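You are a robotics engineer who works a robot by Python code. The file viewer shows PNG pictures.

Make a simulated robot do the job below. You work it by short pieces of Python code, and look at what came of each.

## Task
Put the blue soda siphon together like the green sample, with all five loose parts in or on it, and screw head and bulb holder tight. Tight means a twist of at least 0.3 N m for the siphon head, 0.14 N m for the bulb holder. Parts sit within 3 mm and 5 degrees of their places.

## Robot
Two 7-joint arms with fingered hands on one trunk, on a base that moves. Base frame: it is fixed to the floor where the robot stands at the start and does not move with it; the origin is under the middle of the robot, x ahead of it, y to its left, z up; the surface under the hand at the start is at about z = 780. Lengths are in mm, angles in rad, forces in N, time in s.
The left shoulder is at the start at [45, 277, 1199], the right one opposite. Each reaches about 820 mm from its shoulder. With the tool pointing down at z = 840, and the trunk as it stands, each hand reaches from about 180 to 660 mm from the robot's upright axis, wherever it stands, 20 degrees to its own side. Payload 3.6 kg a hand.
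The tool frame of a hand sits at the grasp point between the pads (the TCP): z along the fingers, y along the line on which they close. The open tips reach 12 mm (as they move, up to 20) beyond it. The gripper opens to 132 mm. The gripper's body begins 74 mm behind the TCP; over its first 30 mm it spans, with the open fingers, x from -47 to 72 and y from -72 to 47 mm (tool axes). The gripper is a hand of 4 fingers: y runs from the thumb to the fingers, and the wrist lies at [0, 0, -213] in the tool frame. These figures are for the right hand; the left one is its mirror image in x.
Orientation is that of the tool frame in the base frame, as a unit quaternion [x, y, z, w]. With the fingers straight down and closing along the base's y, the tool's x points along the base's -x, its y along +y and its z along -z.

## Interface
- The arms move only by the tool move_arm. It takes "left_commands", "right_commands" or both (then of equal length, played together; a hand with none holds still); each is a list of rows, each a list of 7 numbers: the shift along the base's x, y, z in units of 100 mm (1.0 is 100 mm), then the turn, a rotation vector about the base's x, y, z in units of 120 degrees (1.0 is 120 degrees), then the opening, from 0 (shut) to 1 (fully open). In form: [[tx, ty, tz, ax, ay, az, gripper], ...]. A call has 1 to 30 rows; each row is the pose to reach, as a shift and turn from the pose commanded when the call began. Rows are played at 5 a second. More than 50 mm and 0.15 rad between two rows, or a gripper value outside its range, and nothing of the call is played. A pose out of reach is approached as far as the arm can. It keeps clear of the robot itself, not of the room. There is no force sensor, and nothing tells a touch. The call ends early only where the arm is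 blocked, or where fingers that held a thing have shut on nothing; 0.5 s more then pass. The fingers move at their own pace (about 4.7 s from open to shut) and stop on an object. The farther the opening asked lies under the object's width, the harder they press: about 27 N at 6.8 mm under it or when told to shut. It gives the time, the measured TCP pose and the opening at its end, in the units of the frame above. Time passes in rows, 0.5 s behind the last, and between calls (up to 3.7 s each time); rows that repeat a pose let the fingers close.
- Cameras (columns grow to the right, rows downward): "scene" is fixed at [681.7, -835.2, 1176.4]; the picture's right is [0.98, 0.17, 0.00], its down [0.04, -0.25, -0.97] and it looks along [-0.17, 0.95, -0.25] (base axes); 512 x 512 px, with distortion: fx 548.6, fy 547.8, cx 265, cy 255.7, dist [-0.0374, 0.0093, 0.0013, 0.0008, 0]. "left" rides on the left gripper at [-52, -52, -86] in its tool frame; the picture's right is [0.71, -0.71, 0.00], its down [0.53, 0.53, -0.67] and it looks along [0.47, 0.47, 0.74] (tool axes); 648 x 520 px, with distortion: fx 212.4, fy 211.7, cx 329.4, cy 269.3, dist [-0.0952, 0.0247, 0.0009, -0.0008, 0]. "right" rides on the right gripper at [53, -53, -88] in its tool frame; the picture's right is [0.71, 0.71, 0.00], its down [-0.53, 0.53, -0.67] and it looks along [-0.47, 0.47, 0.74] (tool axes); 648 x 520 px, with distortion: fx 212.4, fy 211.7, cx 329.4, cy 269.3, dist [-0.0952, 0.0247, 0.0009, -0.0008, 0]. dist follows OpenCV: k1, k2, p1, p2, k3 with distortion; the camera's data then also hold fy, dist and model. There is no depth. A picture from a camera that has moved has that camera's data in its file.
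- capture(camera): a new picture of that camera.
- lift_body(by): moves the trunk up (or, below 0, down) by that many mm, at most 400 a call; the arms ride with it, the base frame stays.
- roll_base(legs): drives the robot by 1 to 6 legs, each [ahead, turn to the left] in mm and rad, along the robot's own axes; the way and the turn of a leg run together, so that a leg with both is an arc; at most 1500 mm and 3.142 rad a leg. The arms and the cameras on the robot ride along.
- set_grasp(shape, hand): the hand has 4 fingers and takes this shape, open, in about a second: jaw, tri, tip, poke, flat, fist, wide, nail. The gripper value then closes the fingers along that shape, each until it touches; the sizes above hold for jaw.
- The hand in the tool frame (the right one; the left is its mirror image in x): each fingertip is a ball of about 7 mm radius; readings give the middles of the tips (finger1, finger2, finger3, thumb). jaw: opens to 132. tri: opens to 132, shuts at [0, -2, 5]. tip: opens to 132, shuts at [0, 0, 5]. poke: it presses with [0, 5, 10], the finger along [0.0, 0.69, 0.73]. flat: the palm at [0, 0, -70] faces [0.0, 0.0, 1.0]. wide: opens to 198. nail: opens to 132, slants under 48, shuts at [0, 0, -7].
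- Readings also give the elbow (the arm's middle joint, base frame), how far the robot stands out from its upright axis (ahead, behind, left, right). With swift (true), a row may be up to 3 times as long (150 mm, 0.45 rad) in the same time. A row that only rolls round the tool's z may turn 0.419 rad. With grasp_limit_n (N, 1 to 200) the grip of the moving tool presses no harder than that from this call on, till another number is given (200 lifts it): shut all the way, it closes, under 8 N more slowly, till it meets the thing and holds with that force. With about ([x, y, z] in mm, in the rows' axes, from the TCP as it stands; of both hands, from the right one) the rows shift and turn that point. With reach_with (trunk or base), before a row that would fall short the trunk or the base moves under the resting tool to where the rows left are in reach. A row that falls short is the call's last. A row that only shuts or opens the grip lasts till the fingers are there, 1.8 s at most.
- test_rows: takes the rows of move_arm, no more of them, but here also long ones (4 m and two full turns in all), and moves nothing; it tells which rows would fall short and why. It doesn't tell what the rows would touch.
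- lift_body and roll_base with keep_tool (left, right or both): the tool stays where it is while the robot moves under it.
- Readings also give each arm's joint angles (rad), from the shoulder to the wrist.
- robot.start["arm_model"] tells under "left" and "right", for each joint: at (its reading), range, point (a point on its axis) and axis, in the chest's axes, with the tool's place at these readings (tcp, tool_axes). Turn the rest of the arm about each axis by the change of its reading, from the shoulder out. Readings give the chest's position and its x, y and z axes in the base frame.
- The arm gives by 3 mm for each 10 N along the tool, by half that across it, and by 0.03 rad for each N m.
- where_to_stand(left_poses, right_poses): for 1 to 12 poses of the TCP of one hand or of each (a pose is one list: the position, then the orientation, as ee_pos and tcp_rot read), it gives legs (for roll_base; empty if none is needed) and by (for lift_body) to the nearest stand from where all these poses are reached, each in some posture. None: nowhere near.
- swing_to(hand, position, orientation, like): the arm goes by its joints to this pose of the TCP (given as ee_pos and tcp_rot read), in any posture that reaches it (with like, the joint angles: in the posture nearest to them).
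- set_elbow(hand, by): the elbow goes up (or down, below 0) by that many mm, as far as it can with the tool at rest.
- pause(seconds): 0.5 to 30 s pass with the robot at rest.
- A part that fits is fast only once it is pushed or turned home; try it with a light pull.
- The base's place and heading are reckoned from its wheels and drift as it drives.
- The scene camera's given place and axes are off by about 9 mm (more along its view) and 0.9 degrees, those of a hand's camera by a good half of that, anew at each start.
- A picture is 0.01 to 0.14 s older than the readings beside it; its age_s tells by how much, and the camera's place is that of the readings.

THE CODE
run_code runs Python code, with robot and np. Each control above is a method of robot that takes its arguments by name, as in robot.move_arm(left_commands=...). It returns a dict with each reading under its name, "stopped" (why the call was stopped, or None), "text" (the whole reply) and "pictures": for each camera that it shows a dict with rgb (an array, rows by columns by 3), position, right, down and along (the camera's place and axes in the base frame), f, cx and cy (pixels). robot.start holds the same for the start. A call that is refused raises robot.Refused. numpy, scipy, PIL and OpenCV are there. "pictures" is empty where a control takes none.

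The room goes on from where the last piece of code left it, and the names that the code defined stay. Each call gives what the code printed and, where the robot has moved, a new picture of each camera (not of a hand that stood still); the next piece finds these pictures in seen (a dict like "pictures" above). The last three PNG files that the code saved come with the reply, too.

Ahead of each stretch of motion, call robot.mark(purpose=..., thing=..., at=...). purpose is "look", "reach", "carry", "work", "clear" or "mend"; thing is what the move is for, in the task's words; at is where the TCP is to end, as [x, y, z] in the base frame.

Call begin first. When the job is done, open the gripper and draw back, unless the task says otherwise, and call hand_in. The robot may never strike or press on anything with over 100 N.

Request:
begin()

```text
The code runs in /workdir/runs/start0.
t: 0.0
left_ee_pos: [426.1, 153.7, 1128.5]
left_tcp_rot: [0.001, 1.0, 0.0, -0.001]
left_width: 131.9
left_shape: jaw
left_fingertips: [[-72.8, -0.6, 5.1], [-0.3, 72.8, 5.3], [73.5, -0.2, 5.1], [-0.6, -72.9, 4.9]]
left_joint angles: [1.599, 0.869, -1.004, 1.77, -1.337, 1.843, -0.284]
left_elbow: [322.6, 410.5, 1260.1]
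right_ee_pos: [367.2, -200.7, 1064.1]
right_tcp_rot: [0.0, 1.0, 0.001, 0.0]
right_width: 132.0
right_shape: jaw
right_fingertips: [[72.0, -0.2, 5.1], [0.2, 72.1, 4.7], [-72.5, -0.1, 4.8], [0.0, -73.4, 4.8]]
right_joint angles: [1.222, 0.935, -0.735, 2.126, 1.684, -1.943, -0.152]
right_elbow: [294.5, -460.3, 1170.4]
trunk travel left (down, up): [-456.0, 220.0]
robot x, y, heading: [-3.6, -2.0, 0.002]
stands out: [507.0, 250.0, 477.0, 533.0]
chest position: [5.4, -0.6, 1178.2]
chest axes: [[0.9998, 0.0, -0.0203], [0.0, 1.0, 0.0], [0.0203, 0.0, 0.9998]]
at 0 s; pictures: scene, right, left
```

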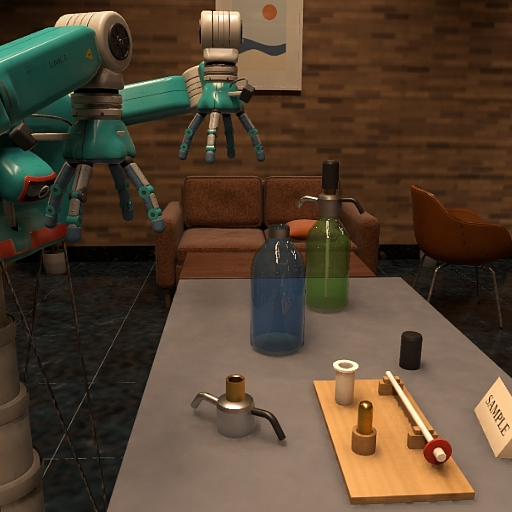

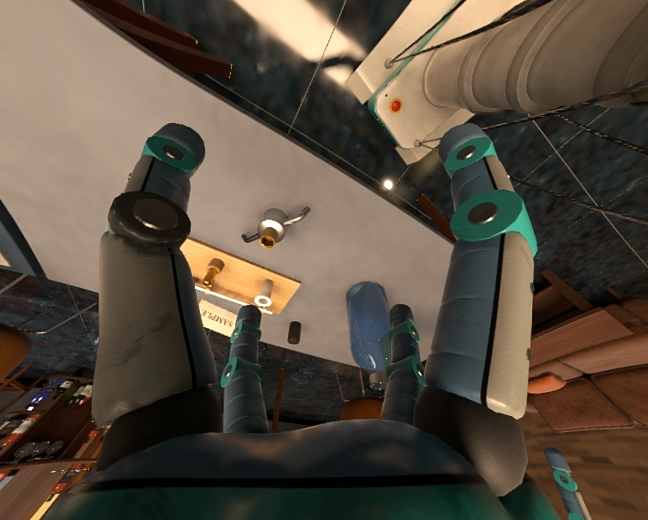

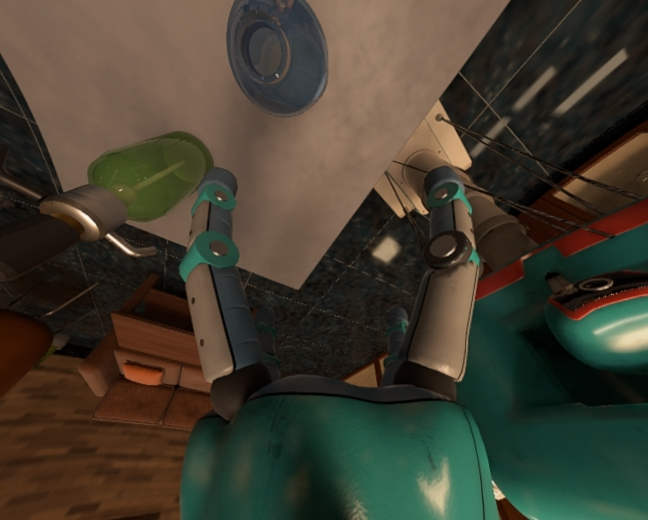

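```python
import cv2, json
from PIL import Image
print(robot.start.keys())
P=robot.start['pictures']
for k,p in P.items():
    print(k,{a:b for a,b in p.items() if a!='rgb'})
print(robot.start['arm_model'])
def crop(p,x0,y0,x1,y1,s,name):
    im=Image.fromarray(np.asarray(p['rgb']).astype(np.uint8)[y0:y1,x0:x1]).resize(((x1-x0)*s,(y1-y0)*s),Image.BICUBIC); im.save(name)
crop(P['scene'],170,320,512,512,4,'a.png')
crop(P['scene'],230,140,400,370,5,'b.png')
crop(P['right'],170,180,410,400,5,'c.png')
print([m for m in dir(robot) if not m.startswith('_')])
```

```text
dict_keys(['stopped', 'text', 't', 'left_ee_pos', 'left_tcp_rot', 'left_width', 'left_shape', 'left_fingertips', 'left_joint angles', 'left_elbow', 'right_ee_pos', 'right_tcp_rot', 'right_width', 'right_shape', 'right_fingertips', 'right_joint angles', 'right_elbow', 'trunk travel left (down, up)', 'robot x, y, heading', 'stands out', 'chest position', 'chest axes', 'pictures', 'arm_model'])
scene {'position': array([ 681.7, -835.2, 1176.4]), 'right': array([0.9846, 0.1747, 0.    ]), 'down': array([ 0.0438, -0.2468, -0.9681]), 'along': array([-0.1691,  0.9532, -0.2507]), 'f': 548.6, 'cx': 265.0, 'cy': 255.7, 'fy': 547.8, 'dist': array([-0.0374,  0.0093,  0.0013,  0.0008,  0.    ]), 'model': 'radial', 'age_s': 0.037}
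right {'position': array([ 314.6, -257.1, 1151.5]), 'right': array([-7.068e-01,  7.075e-01, -3.000e-04]), 'down': array([0.5264, 0.5261, 0.6679]), 'along': array([ 0.4727,  0.4719, -0.7442]), 'f': 212.4, 'cx': 329.4, 'cy': 269.3, 'fy': 211.7, 'dist': array([-0.0952,  0.0247,  0.0009, -0.0008,  0.    ]), 'model': 'radial', 'age_s': 0.054}
left {'position': array([ 478.6,  102. , 1214.1]), 'right': array([-0.7053, -0.7089,  0.0008]), 'down': array([-0.5268,  0.5248,  0.6686]), 'along': array([-0.4744,  0.4712, -0.7436]), 'f': 212.4, 'cx': 329.4, 'cy': 269.3, 'fy': 211.7, 'dist': array([-0.0952,  0.0247,  0.0009, -0.0008,  0.    ]), 'model': 'radial', 'age_s': 0.024}
{'left': {'at': [1.59802, 0.86987, -1.00304, 1.76994, -1.33762, 1.84237, -0.28397], 'range': [[-1.15192, 2.96706], [-0.40143, 2.56563], [-2.56563, 2.56563], [0.03491, 2.51327], [-2.86234, 2.86234], [-2.00713, 2.00713], [-3.00197, 3.00197]], 'point': [[18.9, 214.6, 1.5], [38.9, 276.5, 21.2], [117.7, 324.1, 38.3], [314.3, 410.7, 87.3], [365.3, 335.2, 119.5], [417.1, 154.1, 173.1], [418.2, 154.1, 118.1]], 'axis': [[0.0003, -0.9553, -0.2955], [-0.0281, -0.2954, 0.955], [-0.8415, -0.5087, -0.1821], [0.3138, -0.1858, -0.9311], [-0.2646, 0.9247, -0.2737], [0.9597, 0.2804, 0.0194], [-0.0202, 0.0, 0.9998]], 'slides': [False, False, False, False, False, False, False], 'tcp': [421.4, 154.1, -39.7], 'tool_axes': [[-0.9998, -0.0002, -0.0202], [-0.0002, 1.0, 0.0], [0.0202, 0.0, -0.9998]]}, 'right': {'at': [1.22173, 0.9348, -0.73496, 2.12564, 1.68372, -1.9429, -0.15219], 'range': [[-1.15192, 2.96706], [-0.40143, 2.56563], [-2.56563, 2.56563], [0.03491, 2.51327], [-2.86234, 2.86234], [-2.00713, 2.00713], [-3.00197, 3.00197]], 'point': [[18.9, -214.6, 1.5], [37.7, -278.7, 14.1], [108.6, -339.3, 6.0], [292.1, -461.0, -2.0], [332.9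, -381.7, 35.4], [359.2, -201.4, 107.1], [360.3, -201.4, 52.1]], 'axis': [[-0.0003, -0.9553, 0.2955], [-0.3412, -0.2777, -0.898], [0.7567, -0.6479, -0.0871], [-0.1849, -0.3399, 0.9221], [0.1343, 0.9207, 0.3664], [0.9882, -0.152, 0.0199], [0.0201, 0.0, -0.9998]], 'slides': [False, False, False, False, False, False, False], 'tcp': [363.5, -201.4, -105.7], 'tool_axes': [[-0.9998, 0.0005, -0.0201], [0.0005, 1.0, 0.0], [0.0201, 0.0, -0.9998]]}}
['Refused', 'start']
at 0 s; pictures: a.png, b.png, c.png
```

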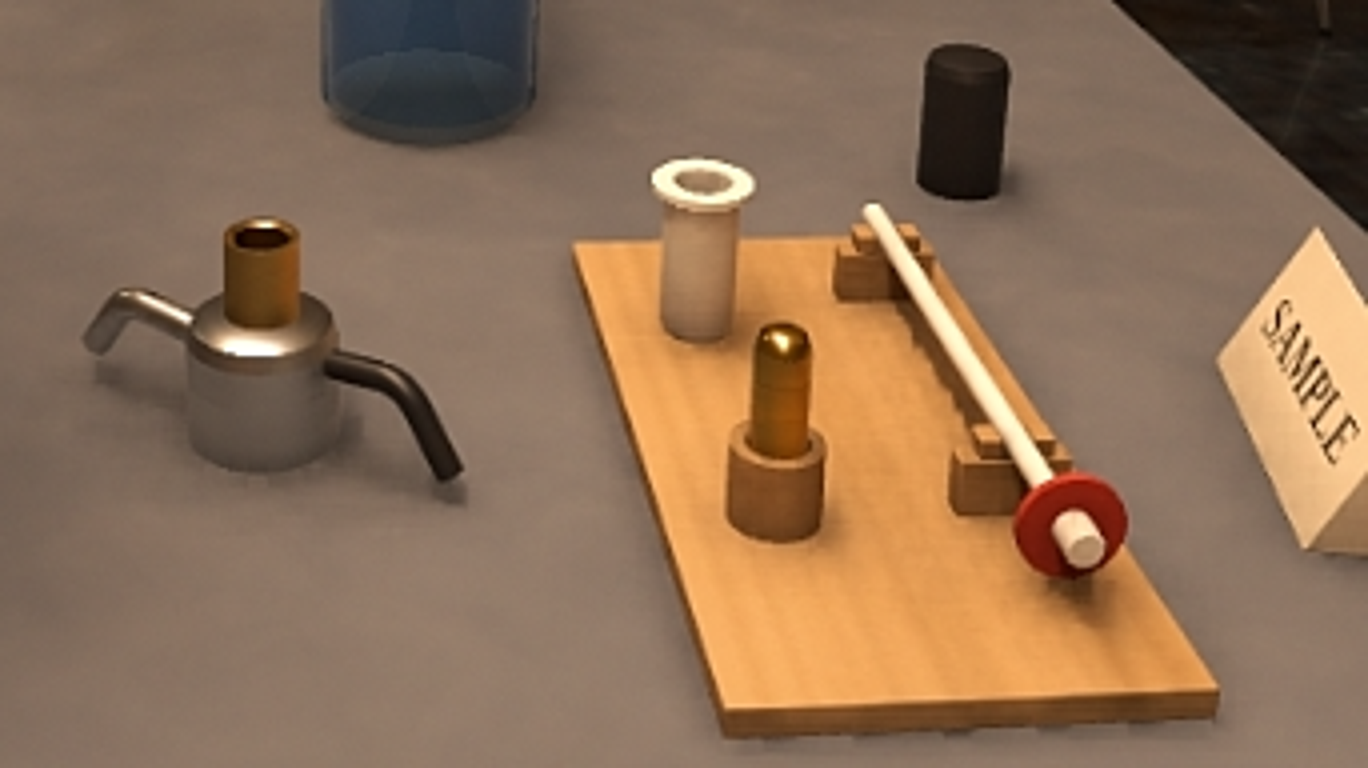

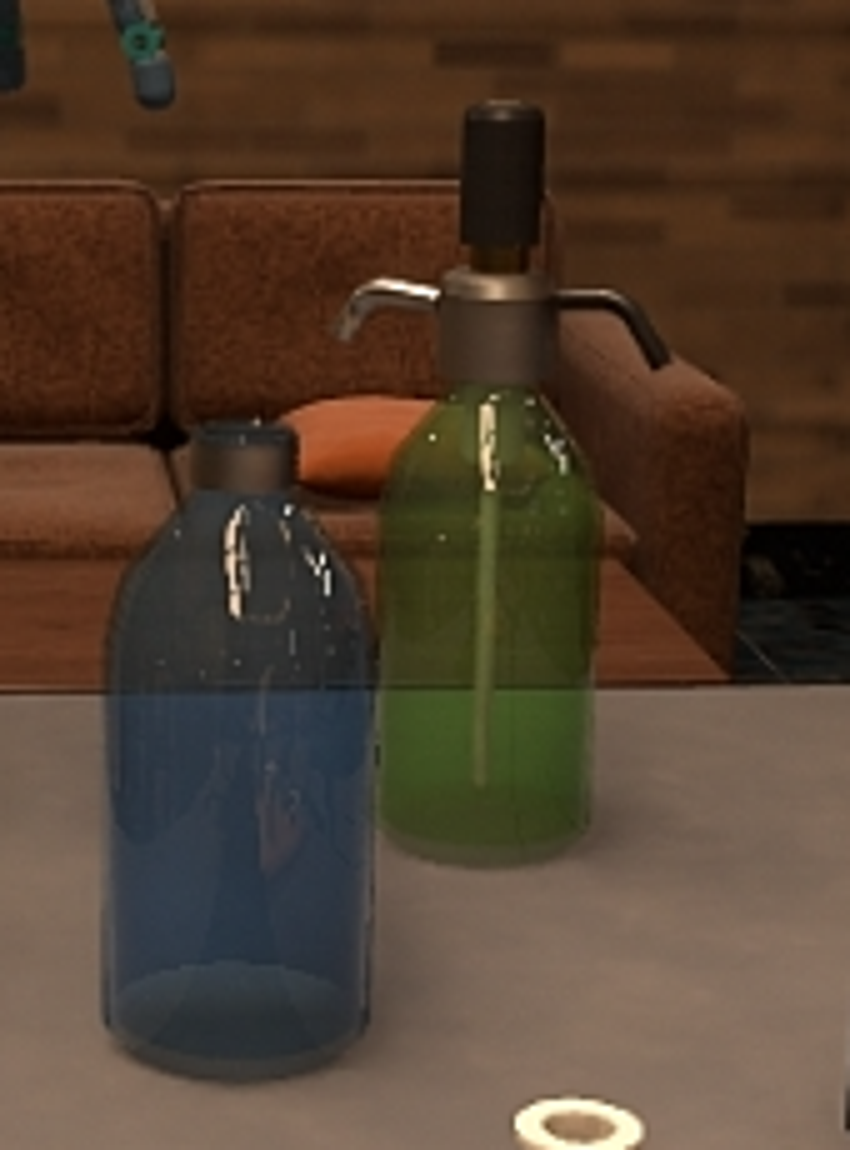

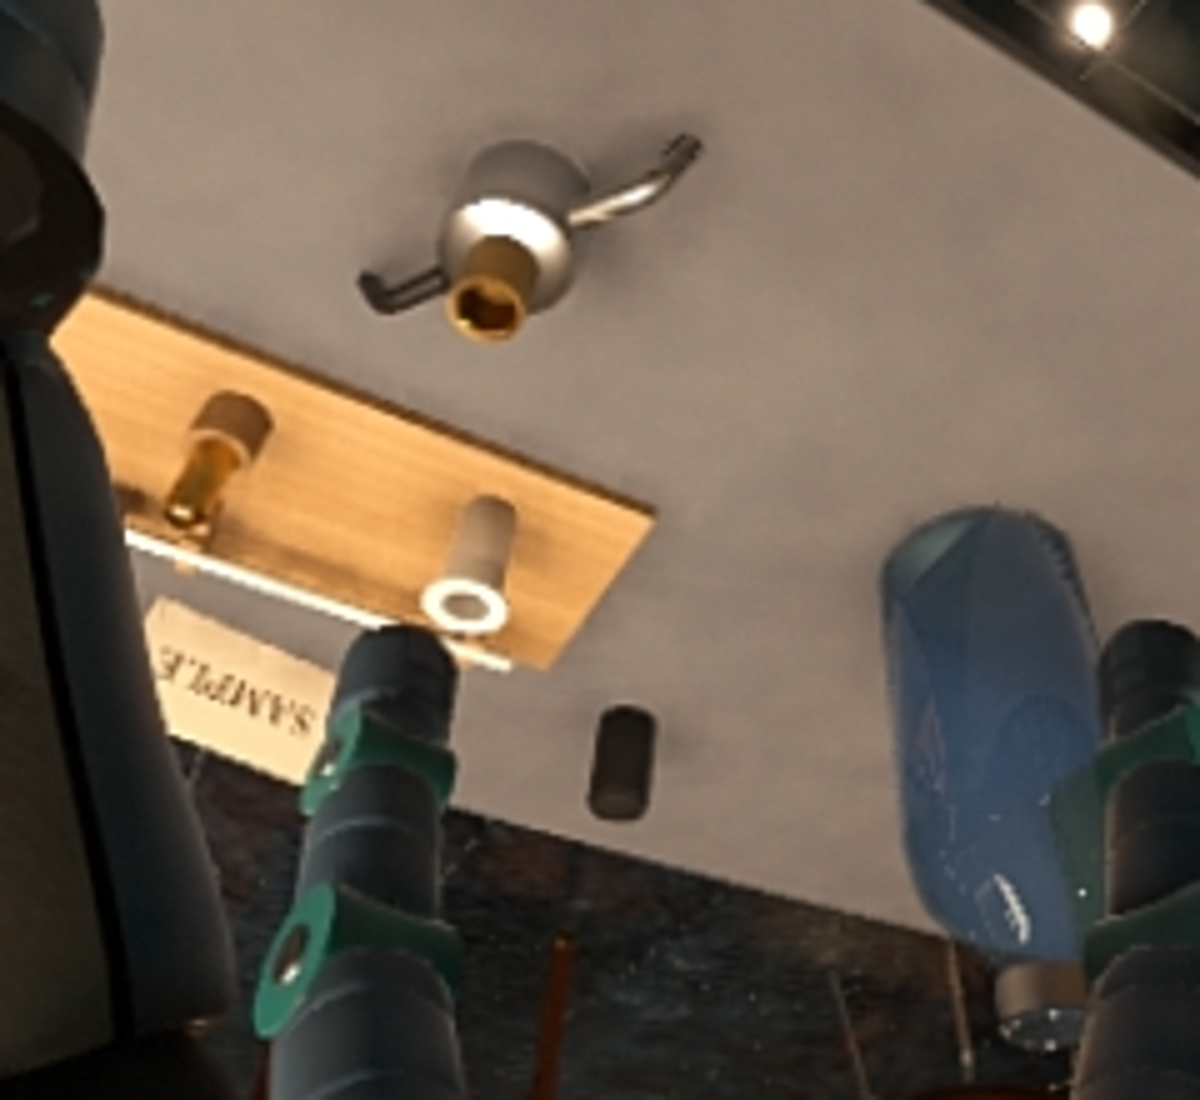

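```python
from scipy.spatial.transform import Rotation as Rot
from scipy.optimize import least_squares
np.set_printoptions(precision=2,suppress=True,linewidth=150)
def K(p): return np.array([[p['f'],0,p['cx']],[0,p['fy'],p['cy']],[0,0,1.]])
def RC(p): return np.array([p['right'],p['down'],p['along']],float)
def ray(p,u,v):
    n=cv2.undistortPointsIter(np.array([[[u,v]]],float),K(p),np.array(p['dist'],float),None,None,(3,100,1e-9))[0,0]
    d=RC(p).T@np.array([n[0],n[1],1.]); return np.array(p['position'],float),d/np.linalg.norm(d)
def proj(p,X):
    X=np.atleast_2d(np.array(X,float)); c=(X-np.array(p['position']))@RC(p).T
    x=c[:,0]/c[:,2]; y=c[:,1]/c[:,2]; k1,k2,p1,p2,k3=p['dist']; r=x*x+y*y; f=1+k1*r+k2*r*r
    xd=x*f+2*p1*x*y+p2*(r+2*x*x); yd=y*f+p1*(r+2*y*y)+2*p2*x*y
    return np.c_[xd*p['f']+p['cx'],yd*p['fy']+p['cy']]
def onz(p,u,v,z):
    o,d=ray(p,u,v); return o+d*(z-o[2])/d[2]
def tri(obs):
    A=np.zeros((3,3));b=np.zeros(3);L=[]
    for p,u,v in obs:
        o,d=ray(p,u,v);M=np.eye(3)-np.outer(d,d);A+=M;b+=M@o;L.append((o,M))
    X=np.linalg.solve(A,b); return X,[round(float(np.linalg.norm(M@(X-o))),1) for o,M in L]
S,Rr,Ll=P['scene'],P['right'],P['left']
a=lambda x,y:(S,170+x/4-.5,320+y/4-.5)
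b=lambda x,y:(S,230+x/5-.5,140+y/5-.5)
c=lambda x,y:(Rr,170+x/5-.5,180+y/5-.5)
print('head top',tri([a(262,234),c(488,308)]))
print('insert top',tri([a(703,181),c(465,605)]))
print('bulb top',tri([a(783,328),c(185,513)]))
print('holder top',tri([a(967,60),c(618,803)]))
print('board corner',tri([a(573,241),c(657,516)]))
print('tube tip',tri([a(872,208),c(511,665)]))
print('spout tip',tri([a(92,345),c(692,142)]))
print('lever tip',tri([a(452,475),c(368,278)]))
print('bottle top',tri([b(245,432),c(1045,1025),(Ll,265,50)]))
crop(Ll,200,0,360,140,6,'a.png')
crop(Ll,0,100,240,300,5,'b.png')
crop(S,20,60,290,260,4,'c.png')
```

```text
head top (array([ 532.48, -190.65,  843.52]), [7.1, 7.1])
insert top (array([ 674.38, -108.29,  839.84]), [10.7, 10.7])
bulb top (array([ 701.6 , -225.74,  847.73]), [9.0, 9.0])
holder top (array([778.81,  58.96, 826.77]), [12.2, 12.2])
board corner (array([623.57, -46.58, 778.43]), [9.0, 9.0])
tube tip (array([737.53, -48.01, 806.57]), [12.0, 12.0])
spout tip (array([ 463.55, -163.76,  778.98]), [6.4, 6.4])
lever tip (array([ 600.89, -220.77,  780.44]), [7.5, 7.5])
bottle top (array([540.06, 113.8 , 993.81]), [10.9, 16.3, 10.0])
at 0 s; pictures: a.png, b.png, c.png
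```

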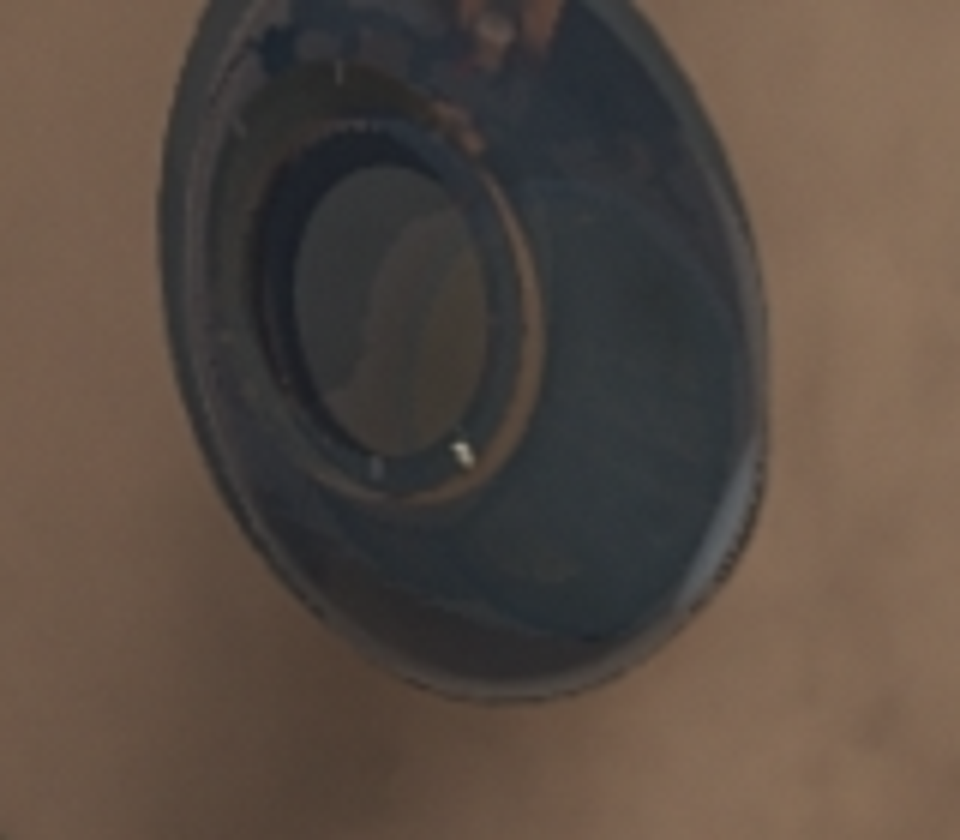

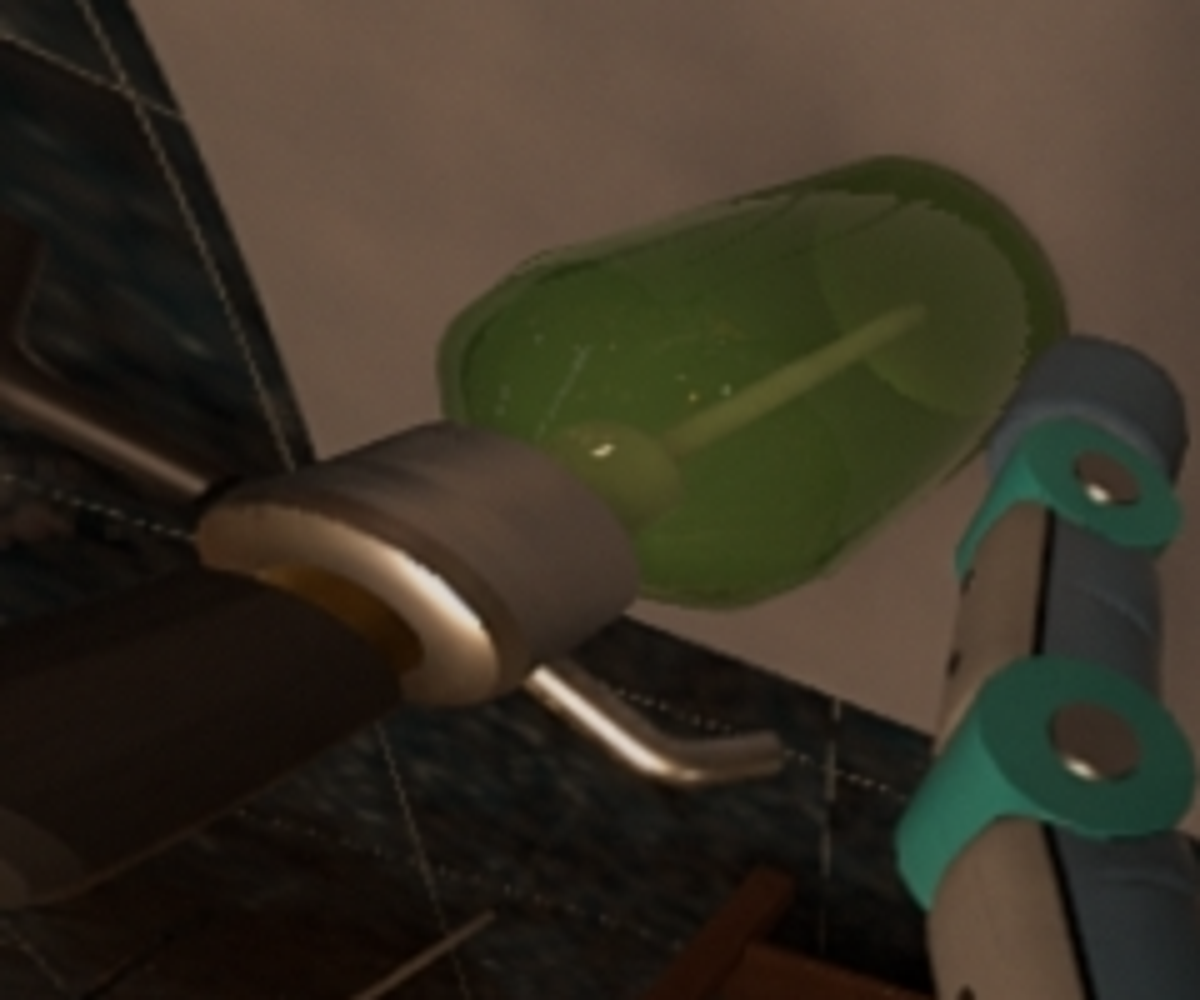

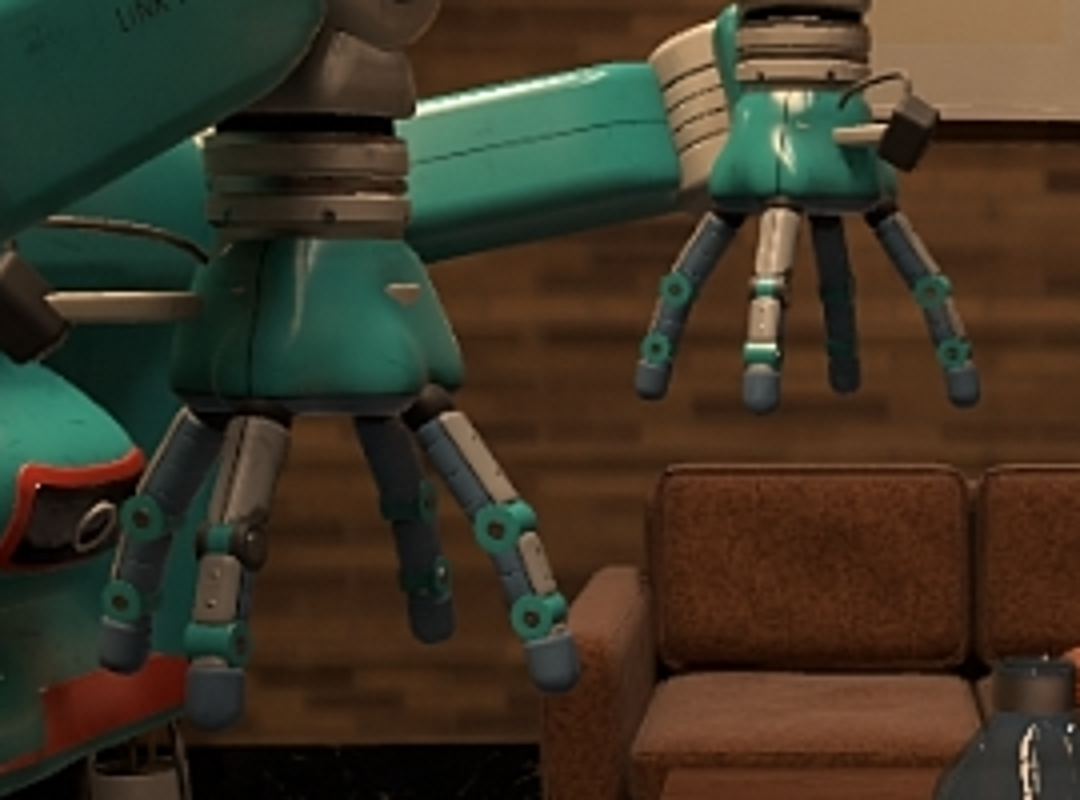

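```python
st=robot.start
def pose(r,h): return np.array(r[h+'_ee_pos'],float),Rot.from_quat(r[h+'_tcp_rot']).as_matrix()
def tips(r,h):
    p,R=pose(r,h); return p+np.array(r[h+'_fingertips'])@R.T
def view(p,x0,y0,x1,y1,s,name,pts=None,circ=None,lines=None,gain=1.0,grid=0):
    im=np.asarray(p['rgb']).astype(np.float32)[y0:y1,x0:x1]
    if gain!=1: im=255*(im/255)**(1/gain)
    im=cv2.resize(np.clip(im,0,255).astype(np.uint8),None,fx=s,fy=s,interpolation=cv2.INTER_CUBIC)
    f=lambda q:(int(round(((q[0]-x0+.5)*s-.5)*16)),int(round(((q[1]-y0+.5)*s-.5)*16)))
    if pts is not None:
        for q in pts: cv2.circle(im,f(q),2*16,(0,255,0),-1,cv2.LINE_AA,4)
    if circ is not None:
        for q,r in circ: cv2.circle(im,f(q),int(r*s*16),(255,0,0),1,cv2.LINE_AA,4)
    if lines is not None:
        for L in lines: cv2.polylines(im,[np.array([f(q) for q in L],np.int32)],False,(0,255,0),1,cv2.LINE_AA,4)
    if grid:
        for u in range((x0//grid+1)*grid,x1,grid):
            X=int((u-x0+.5)*s); cv2.line(im,(X,0),(X,8),(255,255,0),1); cv2.putText(im,str(u),(X-12,20),0,.4,(255,255,0),1)
        for v in range((y0//grid+1)*grid,y1,grid):
            Y=int((v-y0+.5)*s); cv2.line(im,(0,Y),(8,Y),(255,255,0),1); cv2.putText(im,str(v),(10,Y+4),0,.4,(255,255,0),1)
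    if name: Image.fromarray(im).save(name)
    return im
def sph(p,X,r):
    o=np.array(p['position']);d=X-o;D=np.linalg.norm(d);d/=D
    e1=np.cross(d,[.3,.5,.8]);e1/=np.linalg.norm(e1);e2=np.cross(d,e1);t=np.linspace(0,2*np.pi,40)
    rr=r*np.sqrt(1-r*r/D/D)
    return proj(p,X-d*r*r/D+rr*(np.outer(np.cos(t),e1)+np.outer(np.sin(t),e2)))
TR,TL=tips(st,'right'),tips(st,'left')
i1=view(S,35,190,175,250,10,None,lines=[sph(S,X,7) for X in TR],gain=1.5)
i2=view(S,150,120,290,180,10,None,lines=[sph(S,X,7) for X in TL],gain=1.5)
Image.fromarray(np.vstack([i1,i2])).save('a.png')
view(Rr,110,100,530,380,3,'b.png',lines=[sph(Rr,X,7) for X in TR],gain=1.5)
view(Ll,150,130,500,380,4,'c.png',lines=[sph(Ll,X,7) for X in TL],gain=1.5)
for h,p in (('right',Rr),('left',Ll)):
    t,R=pose(st,h); print(R.T@(p['position']-t), RC(p)@R)
print(proj(S,TR),proj(S,TL))
```

```text
[ 52.6  -56.23 -87.51] [[ 0.71  0.71  0.  ]
 [-0.53  0.53 -0.67]
 [-0.47  0.47  0.75]]
[-52.43 -51.6  -85.7 ] [[ 0.7  -0.71  0.  ]
 [ 0.53  0.52 -0.67]
 [ 0.47  0.47  0.74]]
[[ 54.86 209.26]
 [130.21 201.55]
 [161.65 212.15]
 [ 77.98 221.58]] [[260.93 144.62]
 [231.34 142.34]
 [183.23 143.83]
 [211.33 146.32]]
at 0 s; pictures: a.png, b.png, c.png
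```

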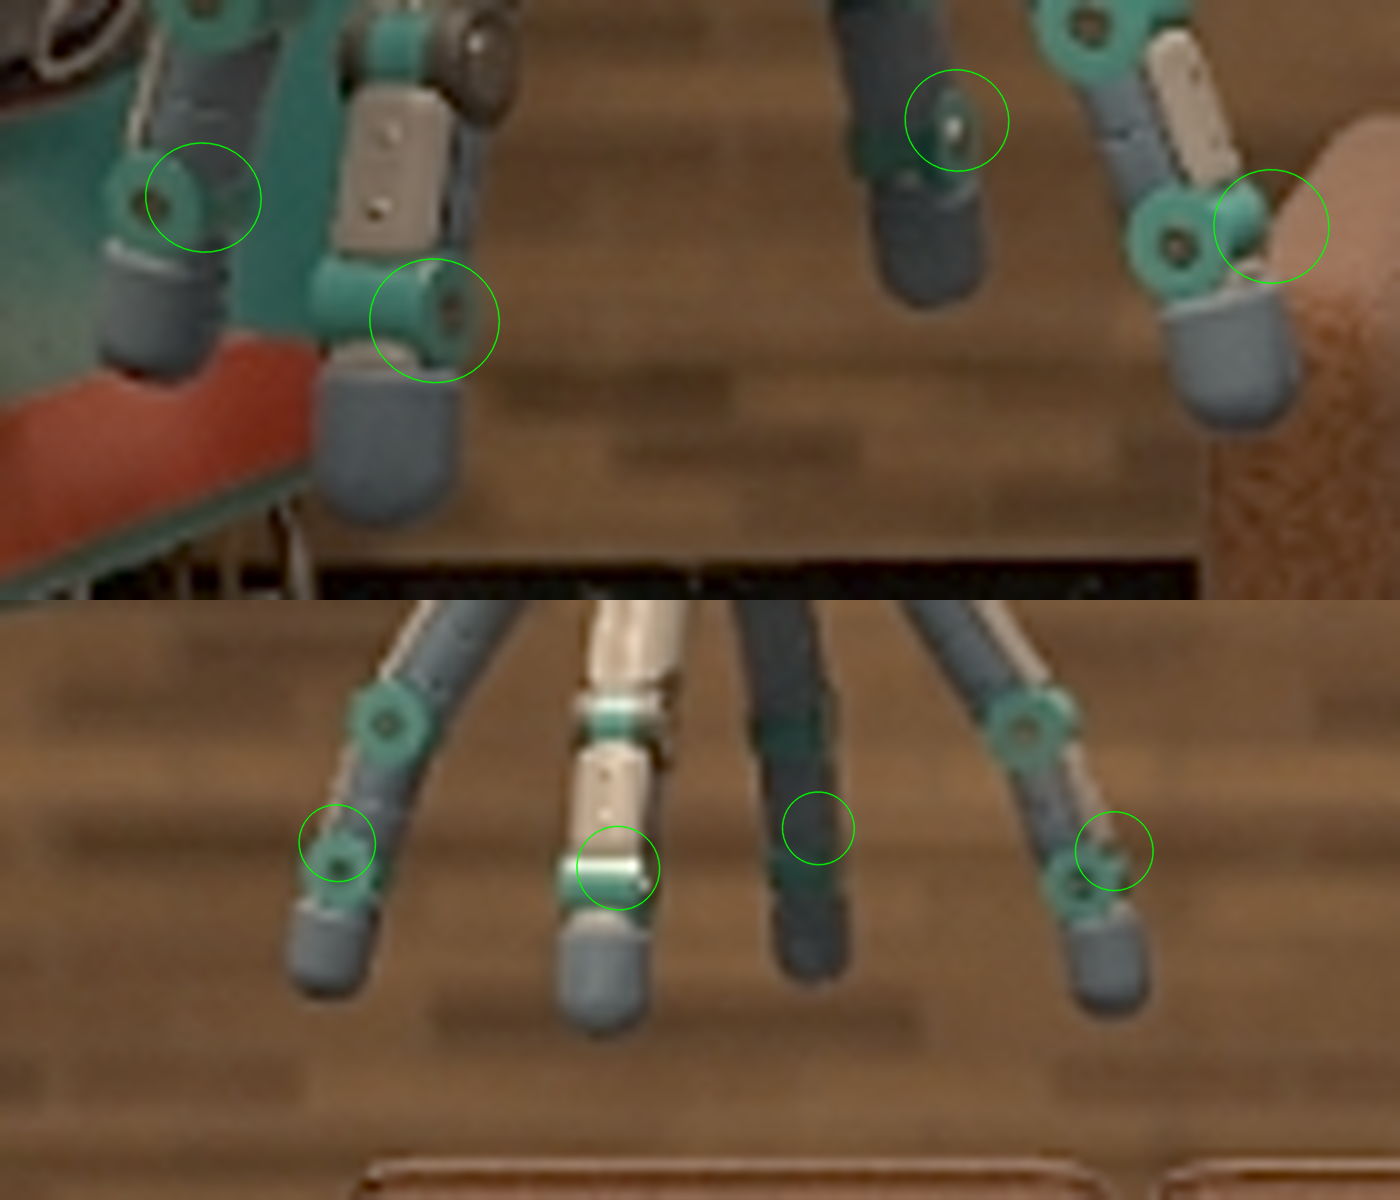

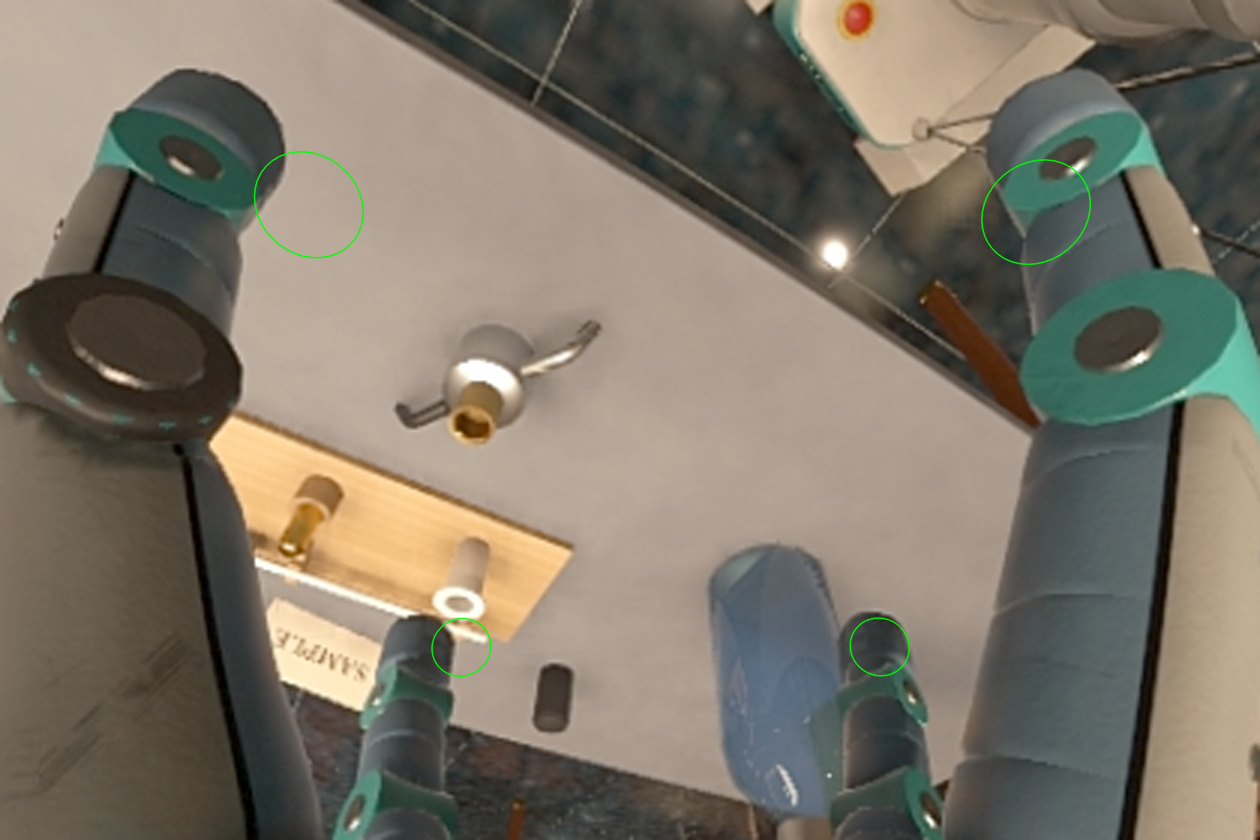

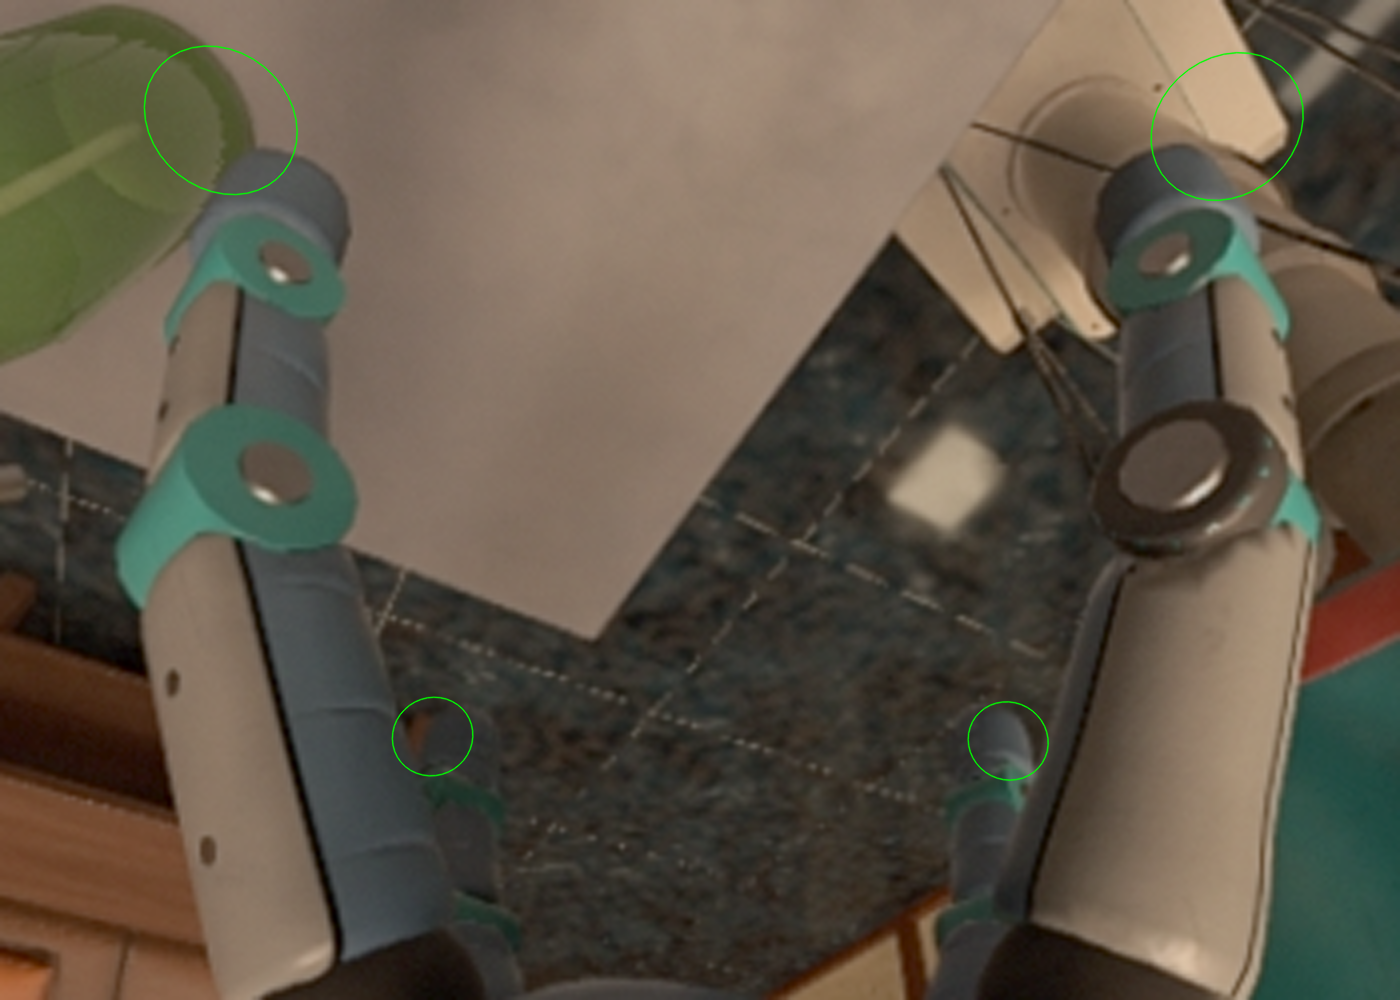

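```python
def avgcap(cam,n=6):
    ims=[]
    for i in range(n):
        r=robot.capture(camera=cam); p=dict(r['pictures'][cam]); ims.append(np.asarray(p['rgb']).astype(np.float32))
    p['rgb']=np.mean(ims,0); return p,r
S0,r=avgcap('scene'); print(r['text'])
R0,r=avgcap('right'); L0,r=avgcap('left')
print(R0['position'],L0['position'])
view(S0,0,256,512,512,3,'a.png',gain=1.6,grid=20)
view(R0,0,0,648,440,2,'b.png',gain=1.6,grid=20)
view(L0,0,0,648,440,2,'c.png',gain=1.8,grid=20)
```

```text
taken
[ 314.6 -257.1 1151.5] [ 478.6  102.  1214.1]
at 0 s; pictures: a.png, b.png, c.png
```

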